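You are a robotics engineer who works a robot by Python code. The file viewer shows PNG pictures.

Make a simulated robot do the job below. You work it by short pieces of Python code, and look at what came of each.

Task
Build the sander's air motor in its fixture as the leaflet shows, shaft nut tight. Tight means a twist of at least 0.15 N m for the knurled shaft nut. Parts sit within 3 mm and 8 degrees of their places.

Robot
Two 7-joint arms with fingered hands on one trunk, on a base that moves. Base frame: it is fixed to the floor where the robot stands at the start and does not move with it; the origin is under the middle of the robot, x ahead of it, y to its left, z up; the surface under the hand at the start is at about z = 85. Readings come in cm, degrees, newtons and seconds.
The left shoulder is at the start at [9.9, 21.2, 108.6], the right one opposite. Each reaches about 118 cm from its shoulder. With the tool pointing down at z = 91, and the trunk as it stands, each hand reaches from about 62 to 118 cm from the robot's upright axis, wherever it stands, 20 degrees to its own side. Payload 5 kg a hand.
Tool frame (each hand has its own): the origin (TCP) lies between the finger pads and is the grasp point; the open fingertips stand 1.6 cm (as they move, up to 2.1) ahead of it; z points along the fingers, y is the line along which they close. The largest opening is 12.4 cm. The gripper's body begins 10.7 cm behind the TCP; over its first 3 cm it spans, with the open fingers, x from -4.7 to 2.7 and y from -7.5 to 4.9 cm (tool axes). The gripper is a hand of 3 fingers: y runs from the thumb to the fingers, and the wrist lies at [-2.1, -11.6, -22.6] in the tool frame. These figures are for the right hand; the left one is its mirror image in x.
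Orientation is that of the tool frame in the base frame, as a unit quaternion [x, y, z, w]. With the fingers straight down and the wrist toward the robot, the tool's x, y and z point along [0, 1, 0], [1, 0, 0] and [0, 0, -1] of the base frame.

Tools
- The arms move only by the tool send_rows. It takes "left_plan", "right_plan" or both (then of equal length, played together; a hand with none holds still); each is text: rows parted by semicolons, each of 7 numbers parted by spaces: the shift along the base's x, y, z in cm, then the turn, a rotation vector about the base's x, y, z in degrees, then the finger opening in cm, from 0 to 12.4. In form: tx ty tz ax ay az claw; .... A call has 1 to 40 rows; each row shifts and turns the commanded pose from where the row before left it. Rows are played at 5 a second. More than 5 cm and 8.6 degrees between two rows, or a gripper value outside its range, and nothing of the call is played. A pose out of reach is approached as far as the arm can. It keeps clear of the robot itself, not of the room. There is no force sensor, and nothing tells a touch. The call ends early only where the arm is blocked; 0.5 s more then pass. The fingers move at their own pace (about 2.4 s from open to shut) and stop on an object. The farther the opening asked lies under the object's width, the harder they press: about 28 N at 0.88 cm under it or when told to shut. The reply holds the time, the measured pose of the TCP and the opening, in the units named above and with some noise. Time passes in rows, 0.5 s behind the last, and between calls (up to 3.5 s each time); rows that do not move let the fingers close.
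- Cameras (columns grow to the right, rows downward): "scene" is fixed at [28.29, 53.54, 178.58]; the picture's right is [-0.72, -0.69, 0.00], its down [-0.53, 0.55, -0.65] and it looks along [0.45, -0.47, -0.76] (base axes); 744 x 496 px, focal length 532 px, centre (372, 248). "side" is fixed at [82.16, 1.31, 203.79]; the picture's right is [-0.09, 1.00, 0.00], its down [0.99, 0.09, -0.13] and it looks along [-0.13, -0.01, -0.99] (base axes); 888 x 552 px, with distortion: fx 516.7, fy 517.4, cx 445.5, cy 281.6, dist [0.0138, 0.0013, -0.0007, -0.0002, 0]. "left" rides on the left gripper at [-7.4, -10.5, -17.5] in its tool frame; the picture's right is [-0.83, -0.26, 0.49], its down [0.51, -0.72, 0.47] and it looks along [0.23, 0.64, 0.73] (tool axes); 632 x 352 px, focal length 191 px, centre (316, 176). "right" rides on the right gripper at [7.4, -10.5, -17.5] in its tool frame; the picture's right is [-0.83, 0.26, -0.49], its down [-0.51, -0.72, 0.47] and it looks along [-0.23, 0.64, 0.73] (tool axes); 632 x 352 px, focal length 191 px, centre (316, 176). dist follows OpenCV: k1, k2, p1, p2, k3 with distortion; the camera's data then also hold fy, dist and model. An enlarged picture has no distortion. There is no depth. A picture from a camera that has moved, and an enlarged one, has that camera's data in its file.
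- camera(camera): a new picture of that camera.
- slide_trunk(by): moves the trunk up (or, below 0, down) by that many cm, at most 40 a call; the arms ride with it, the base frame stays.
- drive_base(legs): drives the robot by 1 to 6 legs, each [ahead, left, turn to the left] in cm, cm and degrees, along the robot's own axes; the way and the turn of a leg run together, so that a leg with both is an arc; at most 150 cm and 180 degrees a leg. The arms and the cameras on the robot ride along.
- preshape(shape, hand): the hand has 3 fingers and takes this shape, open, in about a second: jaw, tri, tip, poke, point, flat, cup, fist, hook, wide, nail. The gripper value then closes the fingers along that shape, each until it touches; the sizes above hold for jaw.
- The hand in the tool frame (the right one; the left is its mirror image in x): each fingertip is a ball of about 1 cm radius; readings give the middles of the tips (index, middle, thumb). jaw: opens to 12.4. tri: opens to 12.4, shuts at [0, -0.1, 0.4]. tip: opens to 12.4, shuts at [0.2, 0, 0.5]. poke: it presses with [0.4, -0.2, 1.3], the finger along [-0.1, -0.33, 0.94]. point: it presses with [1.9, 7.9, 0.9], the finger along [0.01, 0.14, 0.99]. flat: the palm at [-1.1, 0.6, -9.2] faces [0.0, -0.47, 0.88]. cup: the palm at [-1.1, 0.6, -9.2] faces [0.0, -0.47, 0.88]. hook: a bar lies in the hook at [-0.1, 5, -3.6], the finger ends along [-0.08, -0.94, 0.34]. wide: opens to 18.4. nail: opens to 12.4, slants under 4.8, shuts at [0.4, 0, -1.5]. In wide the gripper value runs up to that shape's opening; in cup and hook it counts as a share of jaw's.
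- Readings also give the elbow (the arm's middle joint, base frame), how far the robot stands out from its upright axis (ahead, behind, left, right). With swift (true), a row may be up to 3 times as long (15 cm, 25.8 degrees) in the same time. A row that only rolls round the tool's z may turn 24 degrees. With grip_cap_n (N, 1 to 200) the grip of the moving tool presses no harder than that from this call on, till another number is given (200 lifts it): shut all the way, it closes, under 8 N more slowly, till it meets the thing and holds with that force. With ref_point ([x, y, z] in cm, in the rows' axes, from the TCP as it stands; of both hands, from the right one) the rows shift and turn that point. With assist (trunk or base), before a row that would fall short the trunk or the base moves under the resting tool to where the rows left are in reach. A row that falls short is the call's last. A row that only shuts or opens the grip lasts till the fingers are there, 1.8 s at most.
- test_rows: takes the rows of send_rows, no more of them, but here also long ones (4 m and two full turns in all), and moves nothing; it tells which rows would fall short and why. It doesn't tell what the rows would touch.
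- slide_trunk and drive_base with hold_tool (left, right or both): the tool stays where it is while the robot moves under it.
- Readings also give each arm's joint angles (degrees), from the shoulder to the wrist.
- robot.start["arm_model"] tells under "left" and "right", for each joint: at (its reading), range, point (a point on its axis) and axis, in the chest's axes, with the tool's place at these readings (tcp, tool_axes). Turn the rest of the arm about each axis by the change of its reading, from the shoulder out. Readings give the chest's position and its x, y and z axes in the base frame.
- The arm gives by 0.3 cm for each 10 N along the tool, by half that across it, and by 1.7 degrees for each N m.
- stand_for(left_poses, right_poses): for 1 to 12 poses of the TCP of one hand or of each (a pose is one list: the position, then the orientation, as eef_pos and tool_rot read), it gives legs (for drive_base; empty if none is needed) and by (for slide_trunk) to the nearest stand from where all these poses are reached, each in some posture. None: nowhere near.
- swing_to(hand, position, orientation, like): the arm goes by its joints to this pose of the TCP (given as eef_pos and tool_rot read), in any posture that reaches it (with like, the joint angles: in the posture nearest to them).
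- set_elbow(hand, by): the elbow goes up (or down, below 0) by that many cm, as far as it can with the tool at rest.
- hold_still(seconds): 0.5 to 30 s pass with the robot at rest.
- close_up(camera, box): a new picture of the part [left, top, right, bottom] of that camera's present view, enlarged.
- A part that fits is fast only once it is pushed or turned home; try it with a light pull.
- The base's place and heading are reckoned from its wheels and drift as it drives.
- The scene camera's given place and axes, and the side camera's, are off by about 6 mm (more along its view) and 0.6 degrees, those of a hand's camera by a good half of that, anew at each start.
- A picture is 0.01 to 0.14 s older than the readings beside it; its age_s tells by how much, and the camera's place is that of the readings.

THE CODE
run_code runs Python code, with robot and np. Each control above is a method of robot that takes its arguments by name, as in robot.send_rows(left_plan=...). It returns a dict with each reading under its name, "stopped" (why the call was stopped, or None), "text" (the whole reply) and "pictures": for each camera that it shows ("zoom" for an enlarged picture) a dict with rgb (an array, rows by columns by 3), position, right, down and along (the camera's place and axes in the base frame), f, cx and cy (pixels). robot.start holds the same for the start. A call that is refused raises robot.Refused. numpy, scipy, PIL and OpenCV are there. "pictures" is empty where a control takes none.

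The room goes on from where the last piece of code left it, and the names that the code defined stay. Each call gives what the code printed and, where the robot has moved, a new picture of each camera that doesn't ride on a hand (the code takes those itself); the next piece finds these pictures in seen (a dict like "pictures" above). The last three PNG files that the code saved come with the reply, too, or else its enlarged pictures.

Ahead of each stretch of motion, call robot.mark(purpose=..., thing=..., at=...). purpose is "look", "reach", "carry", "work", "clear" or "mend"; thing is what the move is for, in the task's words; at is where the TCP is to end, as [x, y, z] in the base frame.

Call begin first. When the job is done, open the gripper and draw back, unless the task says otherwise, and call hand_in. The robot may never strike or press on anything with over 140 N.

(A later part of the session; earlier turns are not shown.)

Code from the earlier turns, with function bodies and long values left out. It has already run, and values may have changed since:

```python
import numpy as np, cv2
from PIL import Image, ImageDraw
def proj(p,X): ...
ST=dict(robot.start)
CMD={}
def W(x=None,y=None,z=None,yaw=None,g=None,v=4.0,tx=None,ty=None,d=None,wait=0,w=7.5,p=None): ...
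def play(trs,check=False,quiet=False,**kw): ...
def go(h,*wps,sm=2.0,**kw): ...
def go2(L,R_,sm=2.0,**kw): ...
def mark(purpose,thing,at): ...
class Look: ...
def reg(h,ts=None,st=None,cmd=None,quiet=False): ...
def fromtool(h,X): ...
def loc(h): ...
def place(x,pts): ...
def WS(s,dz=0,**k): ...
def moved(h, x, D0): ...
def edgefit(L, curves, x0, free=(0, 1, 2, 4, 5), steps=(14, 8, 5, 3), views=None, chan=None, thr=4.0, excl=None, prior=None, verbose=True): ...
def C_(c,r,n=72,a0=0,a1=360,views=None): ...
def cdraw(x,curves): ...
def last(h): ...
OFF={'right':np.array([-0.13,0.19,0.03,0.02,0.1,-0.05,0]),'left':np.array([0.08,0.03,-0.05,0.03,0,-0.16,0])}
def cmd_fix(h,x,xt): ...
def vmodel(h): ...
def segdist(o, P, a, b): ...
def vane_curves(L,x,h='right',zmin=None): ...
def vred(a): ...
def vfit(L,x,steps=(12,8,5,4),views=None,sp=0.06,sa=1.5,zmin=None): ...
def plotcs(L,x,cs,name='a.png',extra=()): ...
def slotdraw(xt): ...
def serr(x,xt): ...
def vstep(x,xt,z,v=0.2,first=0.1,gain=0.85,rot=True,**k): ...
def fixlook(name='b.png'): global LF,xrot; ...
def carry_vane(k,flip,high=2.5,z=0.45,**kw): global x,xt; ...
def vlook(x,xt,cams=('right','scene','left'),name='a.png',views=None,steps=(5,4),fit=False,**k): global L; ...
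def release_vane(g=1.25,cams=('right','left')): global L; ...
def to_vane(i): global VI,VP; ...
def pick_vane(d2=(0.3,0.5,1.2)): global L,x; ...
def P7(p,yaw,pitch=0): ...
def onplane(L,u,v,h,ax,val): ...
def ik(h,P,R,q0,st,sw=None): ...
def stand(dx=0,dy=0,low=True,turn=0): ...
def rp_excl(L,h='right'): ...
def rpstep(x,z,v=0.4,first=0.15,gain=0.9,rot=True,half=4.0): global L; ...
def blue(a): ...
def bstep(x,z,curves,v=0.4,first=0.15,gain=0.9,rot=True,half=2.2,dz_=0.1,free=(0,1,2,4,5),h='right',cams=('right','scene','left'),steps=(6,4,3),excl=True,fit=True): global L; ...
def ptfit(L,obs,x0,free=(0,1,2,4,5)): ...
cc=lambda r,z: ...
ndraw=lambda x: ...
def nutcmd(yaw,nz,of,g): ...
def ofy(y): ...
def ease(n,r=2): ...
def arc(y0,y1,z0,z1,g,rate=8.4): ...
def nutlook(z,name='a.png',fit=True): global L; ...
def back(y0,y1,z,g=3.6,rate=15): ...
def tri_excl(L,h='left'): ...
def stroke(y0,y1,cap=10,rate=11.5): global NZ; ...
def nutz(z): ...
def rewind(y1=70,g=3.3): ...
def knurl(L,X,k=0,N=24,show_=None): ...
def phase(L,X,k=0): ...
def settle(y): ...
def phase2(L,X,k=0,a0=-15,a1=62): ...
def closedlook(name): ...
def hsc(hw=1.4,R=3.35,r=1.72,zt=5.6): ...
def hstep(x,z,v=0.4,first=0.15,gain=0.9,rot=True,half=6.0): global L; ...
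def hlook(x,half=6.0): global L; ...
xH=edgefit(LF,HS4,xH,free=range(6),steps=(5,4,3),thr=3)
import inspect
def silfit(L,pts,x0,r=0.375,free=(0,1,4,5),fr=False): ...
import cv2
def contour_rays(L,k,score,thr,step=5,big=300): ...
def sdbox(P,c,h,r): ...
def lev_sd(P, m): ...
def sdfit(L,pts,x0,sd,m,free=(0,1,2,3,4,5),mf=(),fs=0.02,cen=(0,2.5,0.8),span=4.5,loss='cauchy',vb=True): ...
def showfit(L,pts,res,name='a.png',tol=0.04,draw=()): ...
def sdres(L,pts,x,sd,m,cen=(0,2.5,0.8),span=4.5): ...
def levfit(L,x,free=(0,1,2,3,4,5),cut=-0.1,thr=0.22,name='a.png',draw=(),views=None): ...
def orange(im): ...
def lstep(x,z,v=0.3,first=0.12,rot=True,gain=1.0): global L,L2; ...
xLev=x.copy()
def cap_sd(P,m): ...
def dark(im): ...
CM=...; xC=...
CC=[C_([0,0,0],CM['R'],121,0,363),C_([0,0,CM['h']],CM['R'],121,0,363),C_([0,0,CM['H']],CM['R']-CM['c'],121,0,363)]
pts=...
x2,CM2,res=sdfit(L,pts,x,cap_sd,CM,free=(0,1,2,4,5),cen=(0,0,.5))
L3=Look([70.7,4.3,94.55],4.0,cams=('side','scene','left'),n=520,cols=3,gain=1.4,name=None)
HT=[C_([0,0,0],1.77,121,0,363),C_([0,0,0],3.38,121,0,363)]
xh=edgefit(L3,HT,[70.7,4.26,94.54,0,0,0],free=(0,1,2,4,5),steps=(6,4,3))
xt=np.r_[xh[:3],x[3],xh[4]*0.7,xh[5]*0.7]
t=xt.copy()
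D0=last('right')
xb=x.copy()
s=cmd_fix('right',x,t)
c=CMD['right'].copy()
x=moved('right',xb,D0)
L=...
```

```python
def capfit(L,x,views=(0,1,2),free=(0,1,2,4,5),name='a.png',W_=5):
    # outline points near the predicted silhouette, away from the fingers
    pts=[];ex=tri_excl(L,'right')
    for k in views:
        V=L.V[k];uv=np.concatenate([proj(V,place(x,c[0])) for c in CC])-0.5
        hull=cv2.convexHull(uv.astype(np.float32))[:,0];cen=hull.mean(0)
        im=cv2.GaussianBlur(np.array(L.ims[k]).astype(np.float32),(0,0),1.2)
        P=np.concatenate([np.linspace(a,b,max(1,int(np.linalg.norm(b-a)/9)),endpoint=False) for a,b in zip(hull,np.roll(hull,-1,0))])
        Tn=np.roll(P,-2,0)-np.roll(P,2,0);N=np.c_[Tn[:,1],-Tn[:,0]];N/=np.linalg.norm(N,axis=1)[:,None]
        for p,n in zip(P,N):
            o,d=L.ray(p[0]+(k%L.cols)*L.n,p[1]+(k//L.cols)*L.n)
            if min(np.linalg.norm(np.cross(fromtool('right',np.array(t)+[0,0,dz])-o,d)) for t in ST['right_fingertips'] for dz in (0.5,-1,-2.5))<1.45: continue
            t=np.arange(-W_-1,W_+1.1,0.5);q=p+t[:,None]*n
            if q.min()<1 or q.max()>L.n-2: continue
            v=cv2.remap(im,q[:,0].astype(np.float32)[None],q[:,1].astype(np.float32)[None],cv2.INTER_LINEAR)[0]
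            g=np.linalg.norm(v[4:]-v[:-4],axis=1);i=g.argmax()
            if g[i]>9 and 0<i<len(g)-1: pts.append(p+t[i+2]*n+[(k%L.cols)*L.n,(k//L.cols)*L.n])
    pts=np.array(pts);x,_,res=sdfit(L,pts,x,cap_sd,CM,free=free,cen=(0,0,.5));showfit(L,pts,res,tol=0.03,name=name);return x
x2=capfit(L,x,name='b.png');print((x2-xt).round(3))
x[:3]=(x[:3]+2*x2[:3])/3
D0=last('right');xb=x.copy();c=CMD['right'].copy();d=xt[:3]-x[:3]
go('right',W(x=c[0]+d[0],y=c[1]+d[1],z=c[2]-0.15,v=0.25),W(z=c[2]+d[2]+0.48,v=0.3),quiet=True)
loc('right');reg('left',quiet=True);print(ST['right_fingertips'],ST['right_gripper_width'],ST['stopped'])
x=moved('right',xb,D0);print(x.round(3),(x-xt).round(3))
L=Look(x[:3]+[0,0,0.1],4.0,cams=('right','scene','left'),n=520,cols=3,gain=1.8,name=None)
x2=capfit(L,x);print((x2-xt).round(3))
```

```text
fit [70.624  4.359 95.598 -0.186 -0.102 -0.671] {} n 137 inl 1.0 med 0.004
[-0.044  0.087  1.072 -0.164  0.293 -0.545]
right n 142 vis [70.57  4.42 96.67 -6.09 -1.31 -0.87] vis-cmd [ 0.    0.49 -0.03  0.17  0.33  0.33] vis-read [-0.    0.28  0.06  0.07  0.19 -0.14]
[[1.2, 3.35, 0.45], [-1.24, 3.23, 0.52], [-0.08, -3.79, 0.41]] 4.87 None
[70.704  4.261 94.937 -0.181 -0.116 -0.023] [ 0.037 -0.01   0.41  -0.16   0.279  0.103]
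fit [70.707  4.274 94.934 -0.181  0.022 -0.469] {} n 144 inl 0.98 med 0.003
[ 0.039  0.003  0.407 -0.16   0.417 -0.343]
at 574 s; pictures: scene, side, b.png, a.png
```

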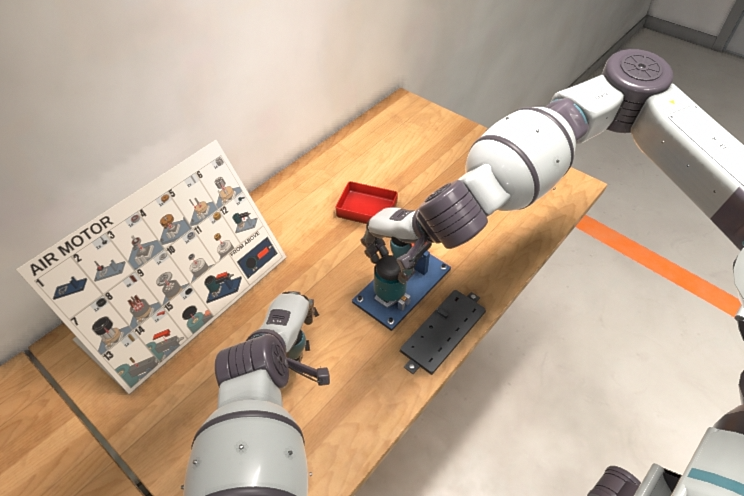

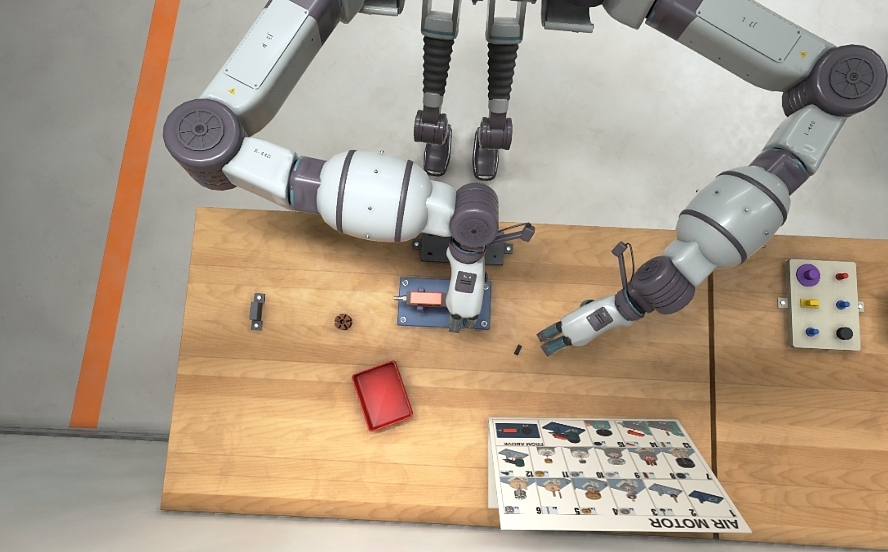

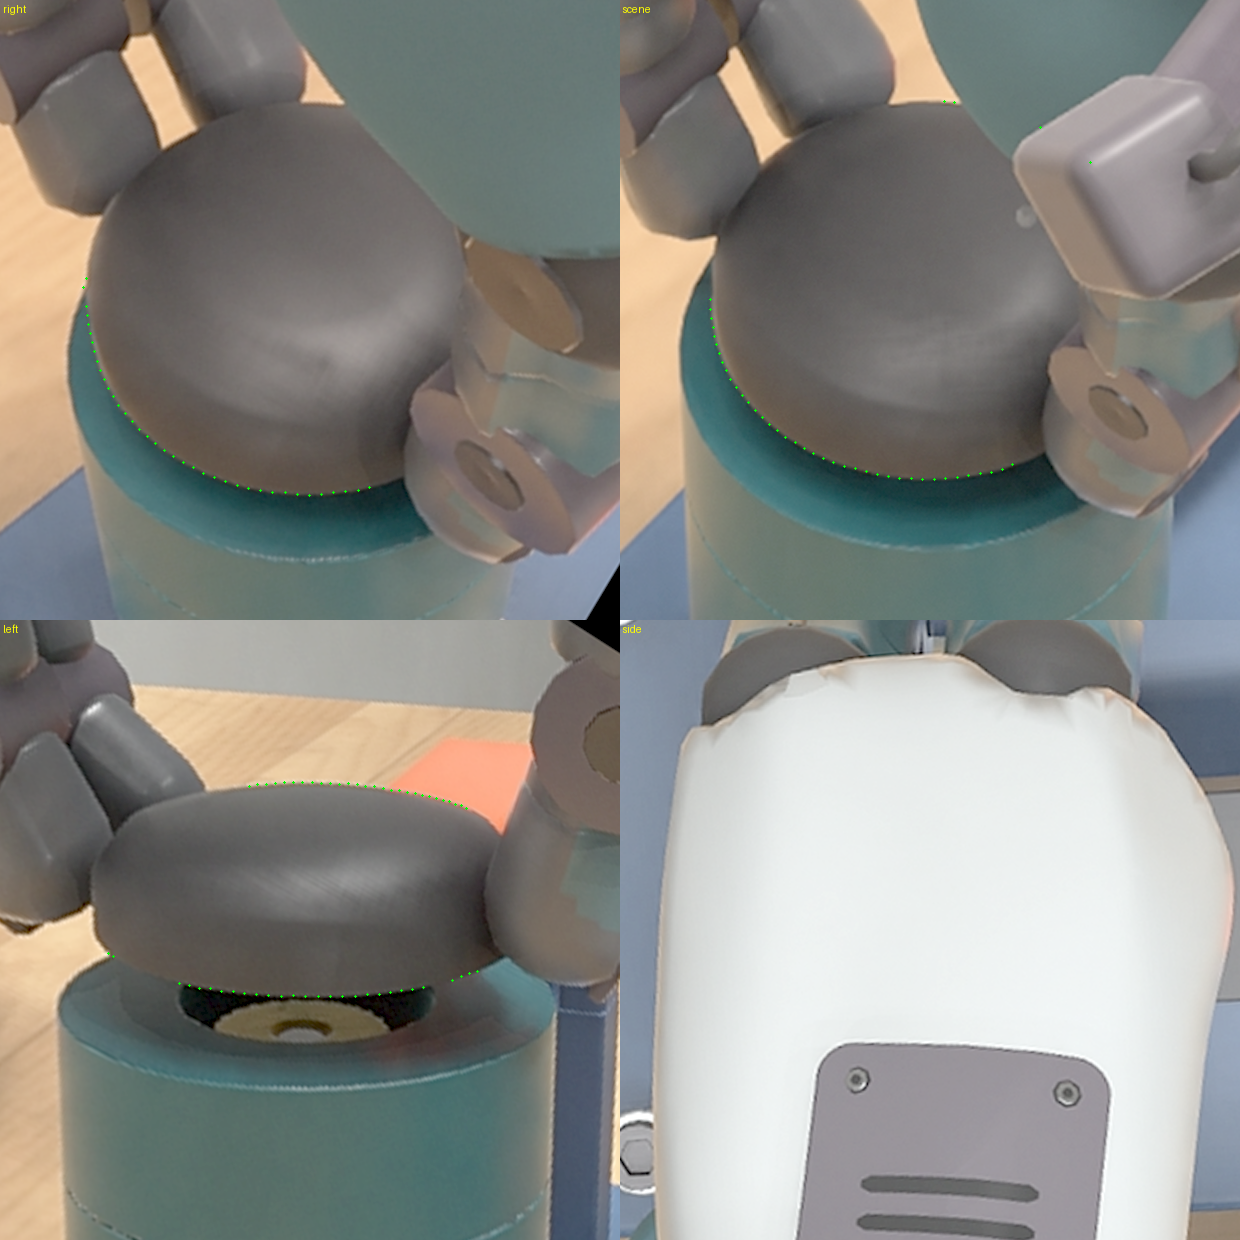

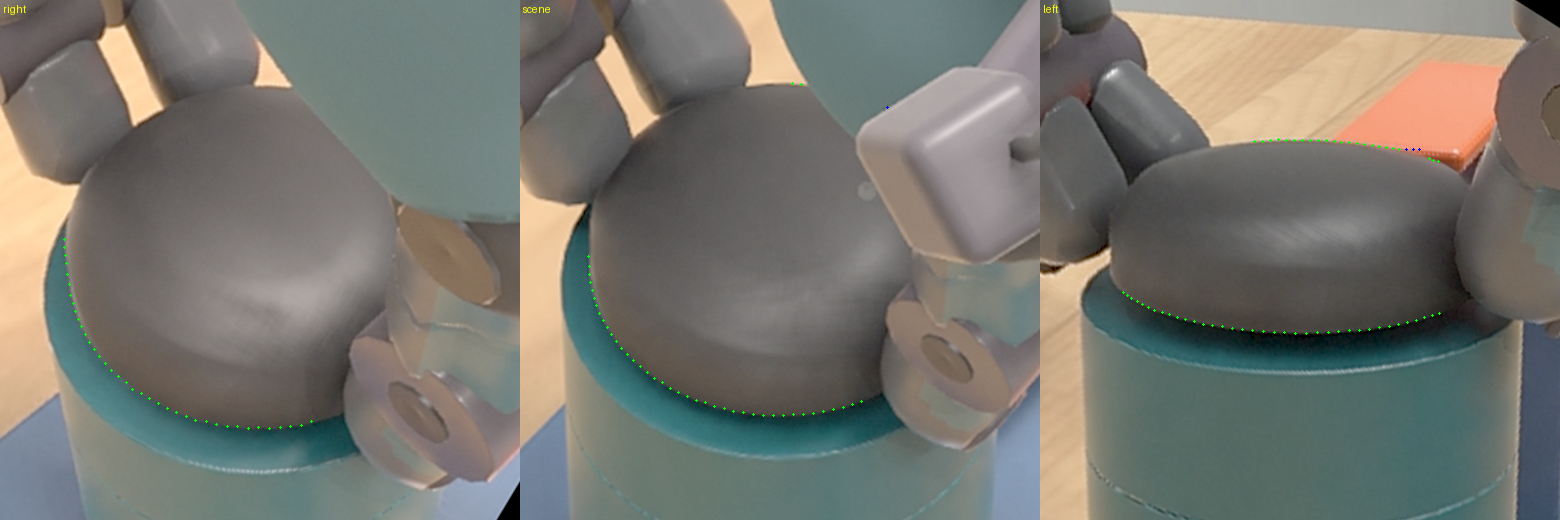

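```python
x=x2;D0=last('right');xb=x.copy();c=CMD['right'].copy()
go('right',W(x=c[0]-0.035,z=c[2]-0.08,v=0.12),W(z=c[2]-0.45,v=0.15),quiet=True)
loc('right');reg('left',quiet=True);print(ST['right_fingertips'],ST['right_gripper_width'],ST['stopped'])
x=moved('right',xb,D0);print(x.round(3),(x-xt).round(3))
L=Look(x[:3]+[0,0,0.1],4.0,cams=('right','scene','left'),n=520,cols=3,gain=1.8,name=None)
x2=capfit(L,x,W_=8);print((x2-xt).round(3))
```

```text
right n 142 vis [70.5   4.37 96.46 -6.09 -1.32 -0.98] vis-cmd [-0.04  0.43  0.22  0.17  0.32  0.22] vis-read [-0.06  0.25 -0.15  0.07  0.03 -0.08]
[[1.2, 3.35, 0.45], [-1.24, 3.23, 0.52], [-0.08, -3.79, 0.41]] 4.88 None
[70.638  4.223 94.727 -0.182  0.018 -0.576] [-0.029 -0.048  0.2   -0.161  0.414 -0.45 ]
fit [70.639  4.215 94.735 -0.182 -0.44  -0.45 ] {} n 143 inl 0.99 med 0.004
[-0.029 -0.057  0.208 -0.161 -0.045 -0.324]
at 576 s; pictures: scene, side, a.png
```

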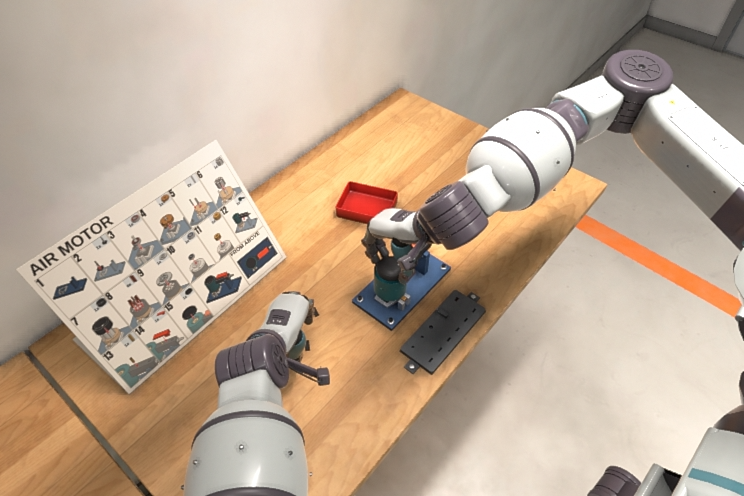

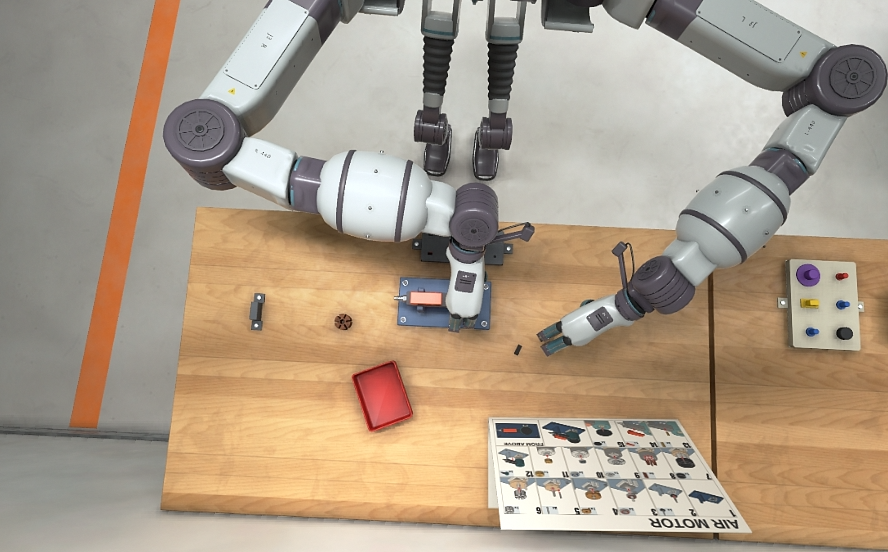

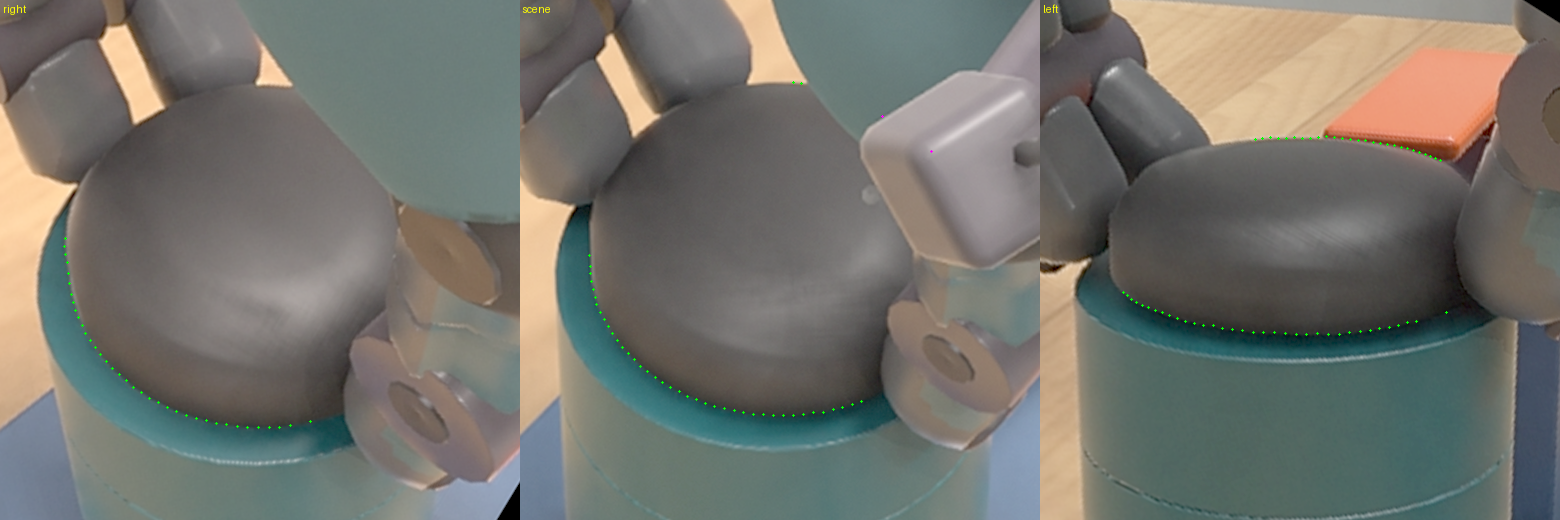

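```python
c=CMD['right'].copy()
mark('reach','cap',[c[0]+0.15,c[1],c[2]+2.6])
go('right',W(z=c[2]+0.17,g=6.6,v=0.15,wait=2),W(z=c[2]+0.9,g=6.8,v=0.5),W(x=c[0]+0.15,z=c[2]+2.6,g=6.4,v=1.0),quiet=True)
loc('right');reg('left',quiet=True);print(ST['right_fingertips'],ST['right_gripper_width'],ST['stopped'])
L=Look(xt[:3]+[0,0,0.7],4.0,cams=('right','scene','left'),n=520,cols=3,gain=1.8,name=None)
x=x2.copy();x[2]-=0.1
x2=capfit(L,x,W_=10);x2=capfit(L,x2,W_=5);print((x2-xt).round(3))
```

```text
right n 142 vis [70.67  4.4  98.93 -6.08 -1.31 -0.86] vis-cmd [-0.02  0.46  0.09  0.18  0.33  0.34] vis-read [-0.13  0.24 -0.   -0.08  0.12 -0.04]
[[1.22, 4.17, 0.56], [-1.12, 4.09, 0.5], [0.04, -4.22, 0.41]] 6.31 None
fit [70.709  4.282 94.533 -0.182  0.21   0.376] {} n 312 inl 0.95 med 0.006
fit [70.708  4.28  94.532 -0.182  0.163  0.442] {} n 315 inl 0.95 med 0.007
[ 0.041  0.009  0.005 -0.161  0.558  0.568]
at 580 s; pictures: scene, side, a.png
```

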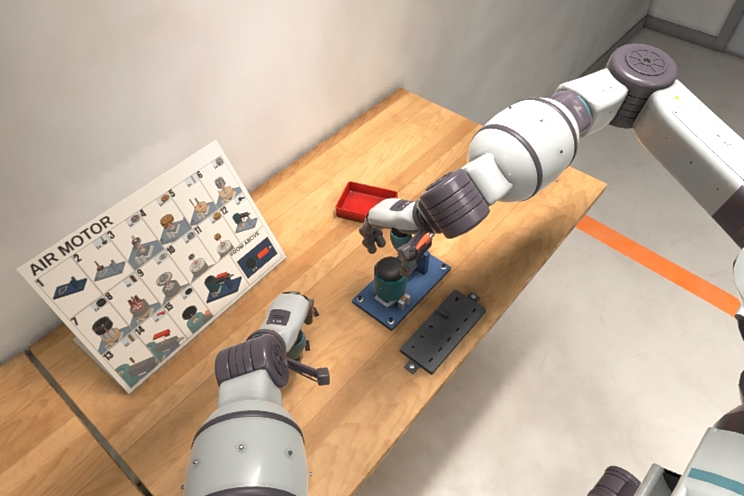

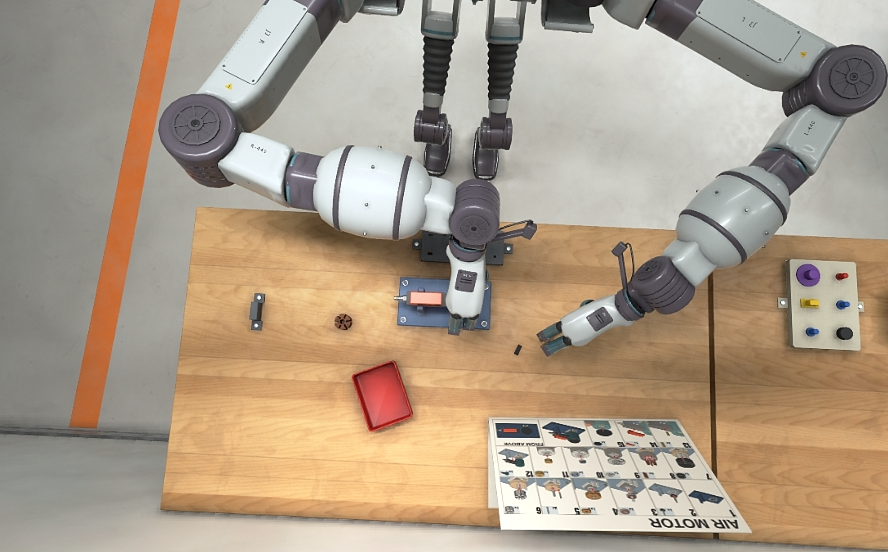

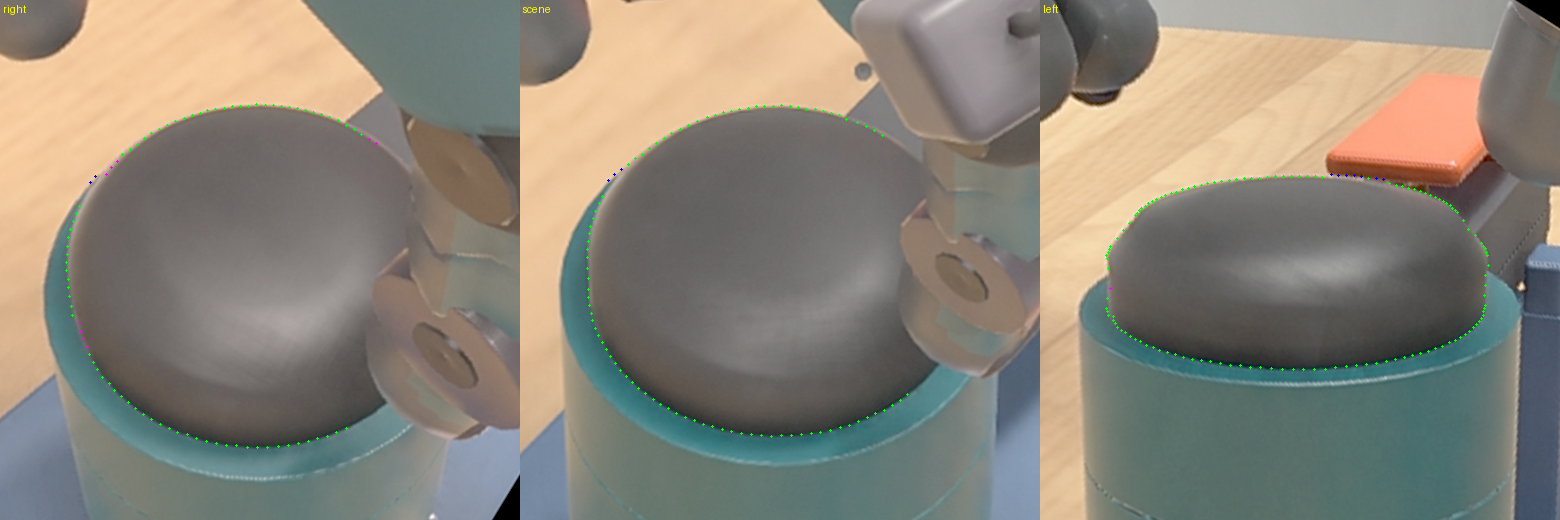

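```python
L=Look([71,0,90.5],10,cams=('left','scene'),n=760,cols=2,gain=1.5,name='a.png')
r=robot.close_up(camera='scene',box=[195,225,290,310]);Image.fromarray(r['pictures']['zoom']['rgb']).save('b.png')
r=robot.close_up(camera='side',box=[492,414,592,454]);im=Image.fromarray(r['pictures']['zoom']['rgb']).rotate(180);im=im.resize((im.width,im.height*3//2),Image.LANCZOS);im.save('c.png')
```

```text
at 580 s; pictures: a.png, b.png, c.png
```

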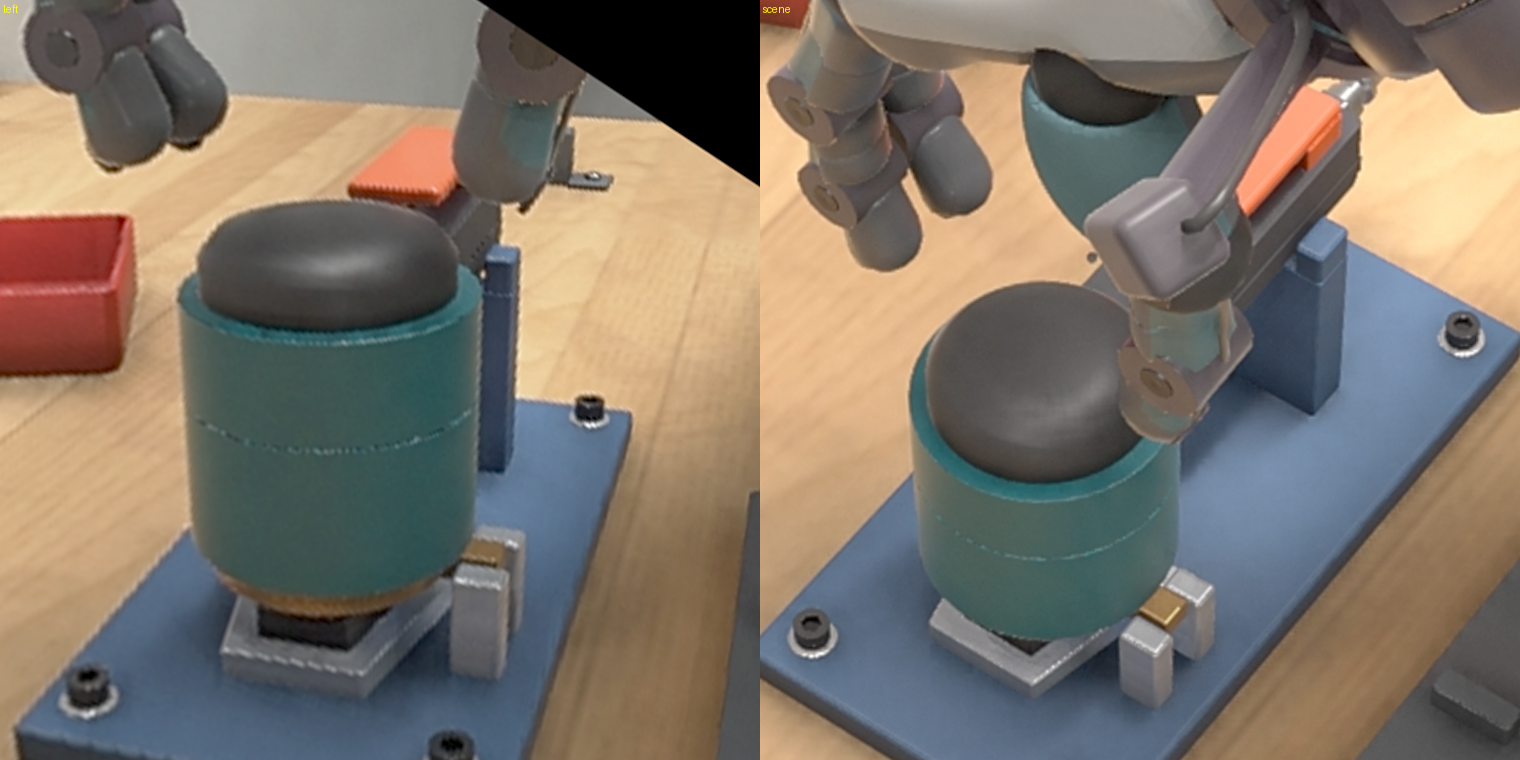

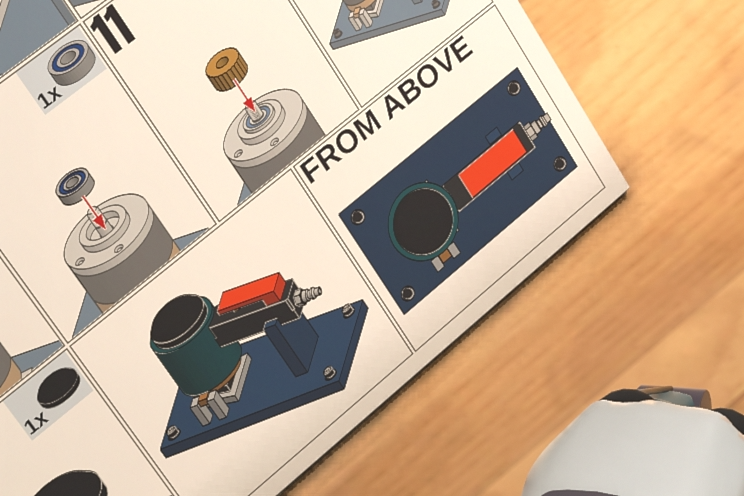

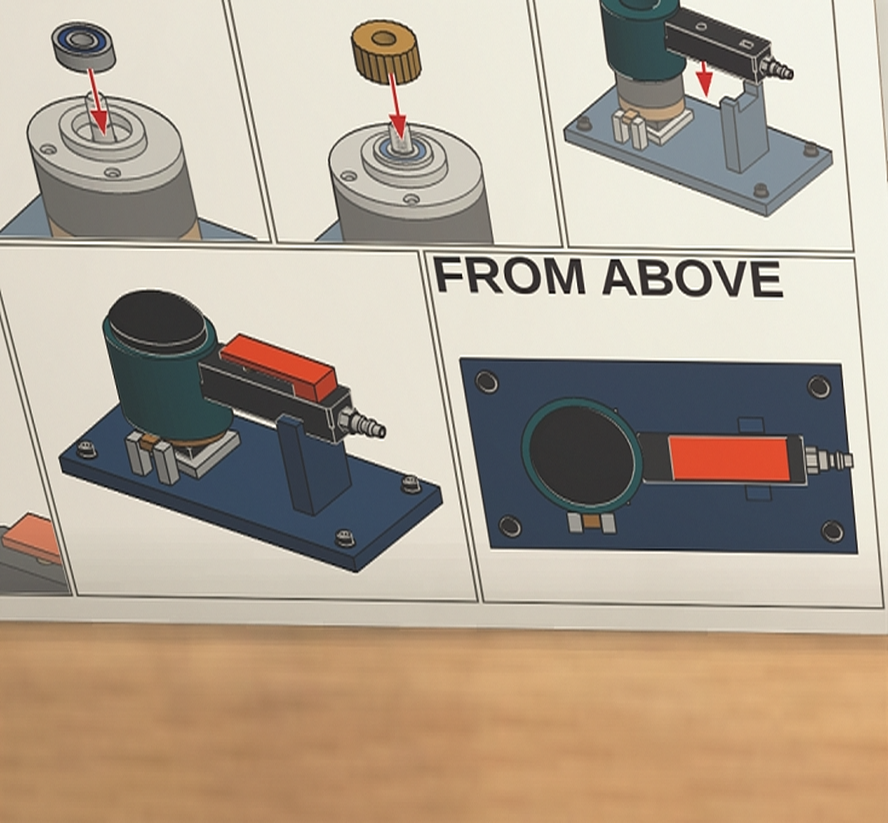

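```python
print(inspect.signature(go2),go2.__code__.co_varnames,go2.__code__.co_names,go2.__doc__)
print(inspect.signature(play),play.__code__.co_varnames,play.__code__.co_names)
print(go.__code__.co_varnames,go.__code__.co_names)
print(CMD)
```

```text
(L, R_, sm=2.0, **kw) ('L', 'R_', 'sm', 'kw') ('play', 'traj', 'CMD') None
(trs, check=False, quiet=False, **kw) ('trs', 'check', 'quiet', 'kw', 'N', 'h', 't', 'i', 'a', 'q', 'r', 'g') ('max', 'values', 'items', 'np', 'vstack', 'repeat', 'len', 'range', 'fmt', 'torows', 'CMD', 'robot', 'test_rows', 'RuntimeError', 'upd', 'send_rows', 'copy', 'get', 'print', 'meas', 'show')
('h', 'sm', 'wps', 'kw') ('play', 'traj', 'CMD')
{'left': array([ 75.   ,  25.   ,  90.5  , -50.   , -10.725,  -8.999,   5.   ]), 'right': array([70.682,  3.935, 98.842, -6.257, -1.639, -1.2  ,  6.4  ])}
at 580 s; pictures: none, as the robot has not moved
```

```python
mark('clear','air motor',[66,-18,107])
r=go2([W(z=95,v=1.2),W(x=71,y=29,z=102,v=1.8)],[W(x=70.3,y=3,z=102.5,v=1.5),W(x=66,y=-18,z=107,g=7.5,v=3.5)],quiet=True)
print(ST['stopped'],ST['left_eef_pos'],ST['right_eef_pos'],ST['left_gripper_width'],ST['right_gripper_width'])
loc('right');loc('left')
L=Look([71,0,92],11,cams=('side','scene','left','right'),n=640,cols=2,gain=1.4,name='a.png')
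Lc=Look(xt[:3]+[0,0,0.7],4.0,cams=('side','scene'),n=520,cols=2,gain=1.8,name=None)
xc=capfit(Lc,x2,views=(0,1),free=(0,1),name='b.png');print('cap-housing',(xc-xt).round(3))
Ll=Look(place(xLev,np.array([[0,2.0,0.3]]))[0],4.5,cams=('side','scene'),n=520,cols=2,gain=1.3,name=None)
xl=levfit(Ll,xLev,free=(0,1,3),thr=0.3,name='c.png');print('lever',(xl-xLev).round(3))
```

```text
None [70.89, 29.29, 101.95] [65.88, -17.85, 107.0] 4.95 7.47
right n 218 vis [ 66.05 -17.69 107.08  -5.97  -1.48  -0.86] vis-cmd [0.05 0.31 0.08 0.29 0.16 0.35] vis-read [ 0.17  0.16  0.08  0.03  0.18 -0.13]
left n 177 vis [ 70.78  29.39 101.75 -50.14 -11.02  -9.01] vis-cmd [-0.22  0.39 -0.25 -0.14 -0.29 -0.01] vis-read [-0.11  0.1  -0.2  -0.08  0.04 -0.1 ]
fit [70.718  4.28  94.532 -0.182  0.163  0.442] {} n 248 inl 1.0 med 0.005
cap-housing [ 0.051  0.009  0.005 -0.161  0.558  0.568]
fit [71.336 -6.503 94.192  3.581  0.667 -0.359] {} n 362 inl 0.68 med 0.015
lever [ 0.002  0.025  0.    -0.308  0.     0.   ]
at 583 s; pictures: scene, side, a.png, b.png, c.png
```

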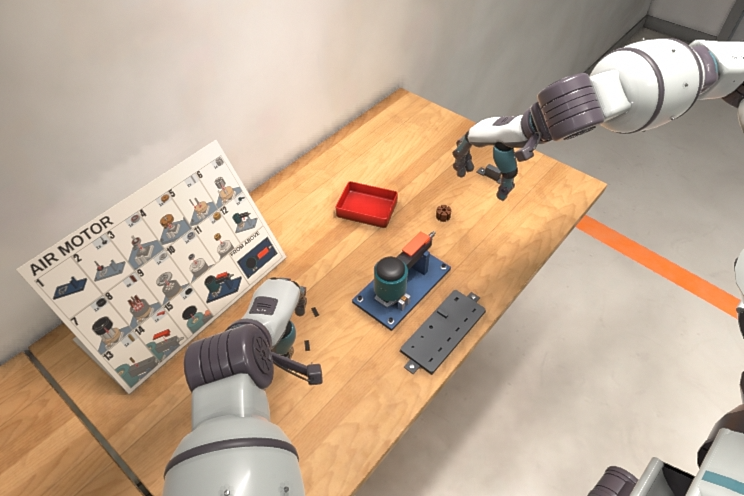

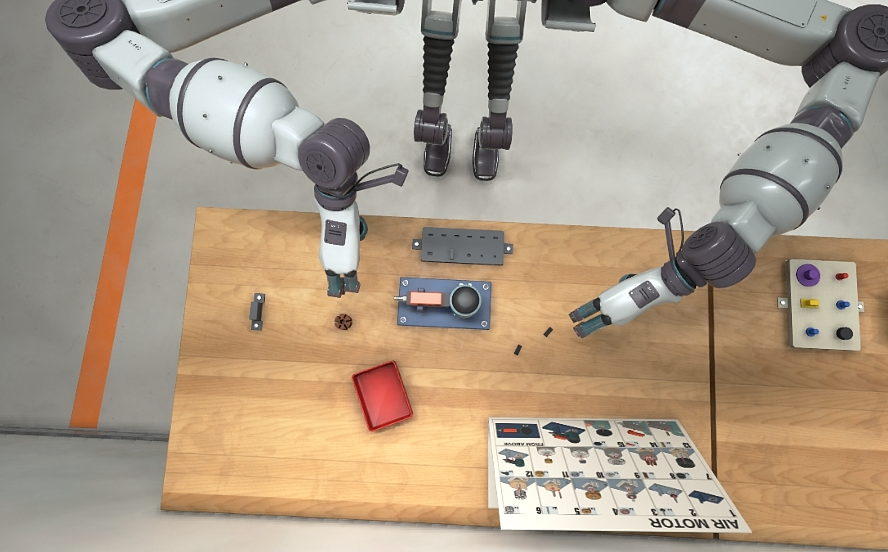

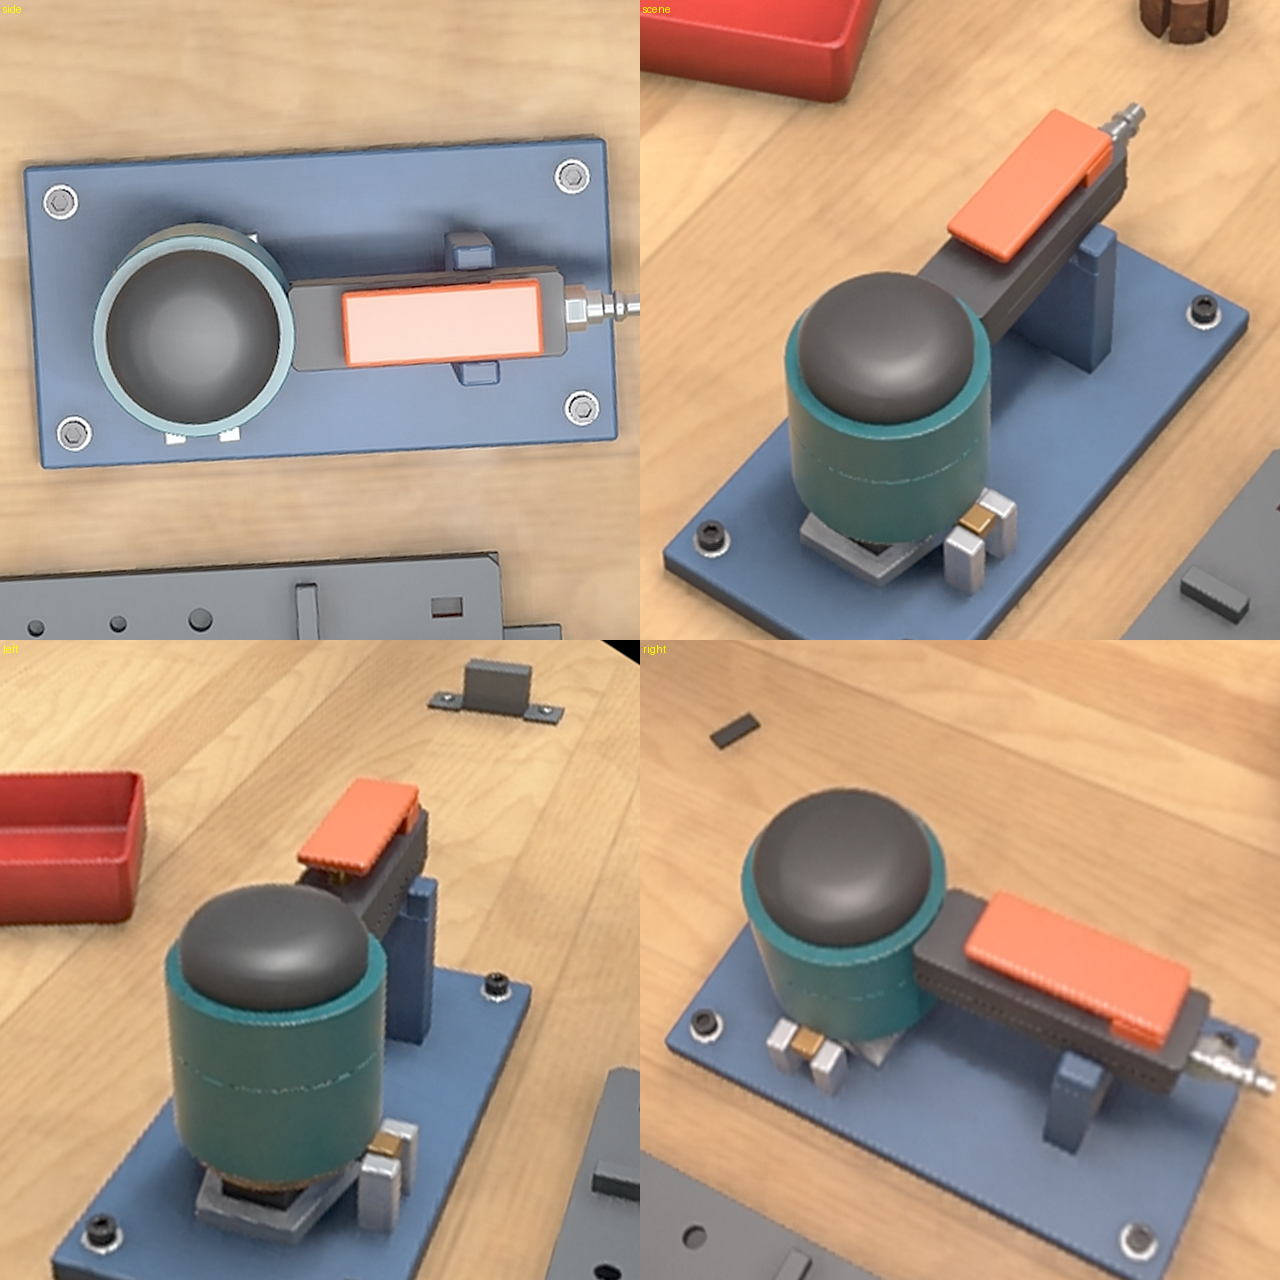

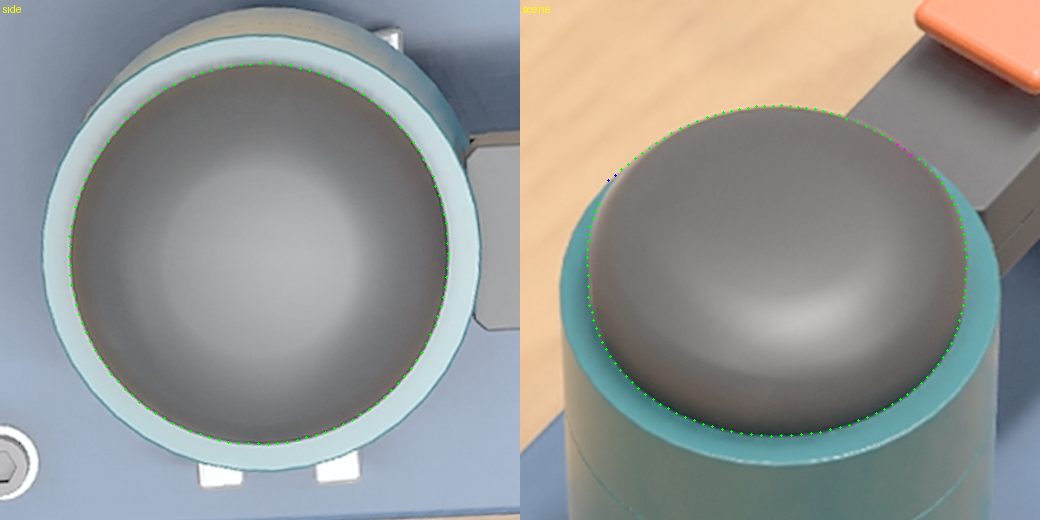

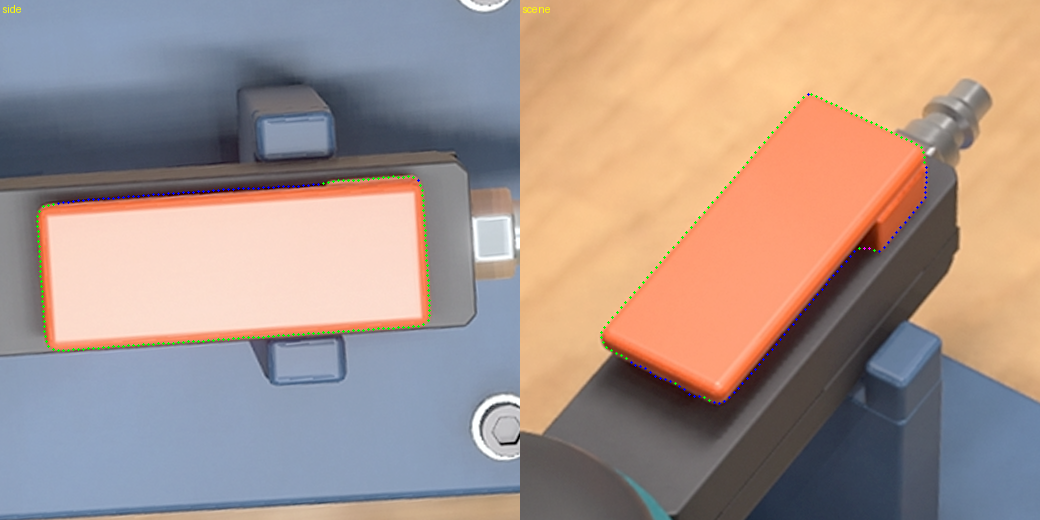

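Request:
hand_in()

```text
Handed in.
```

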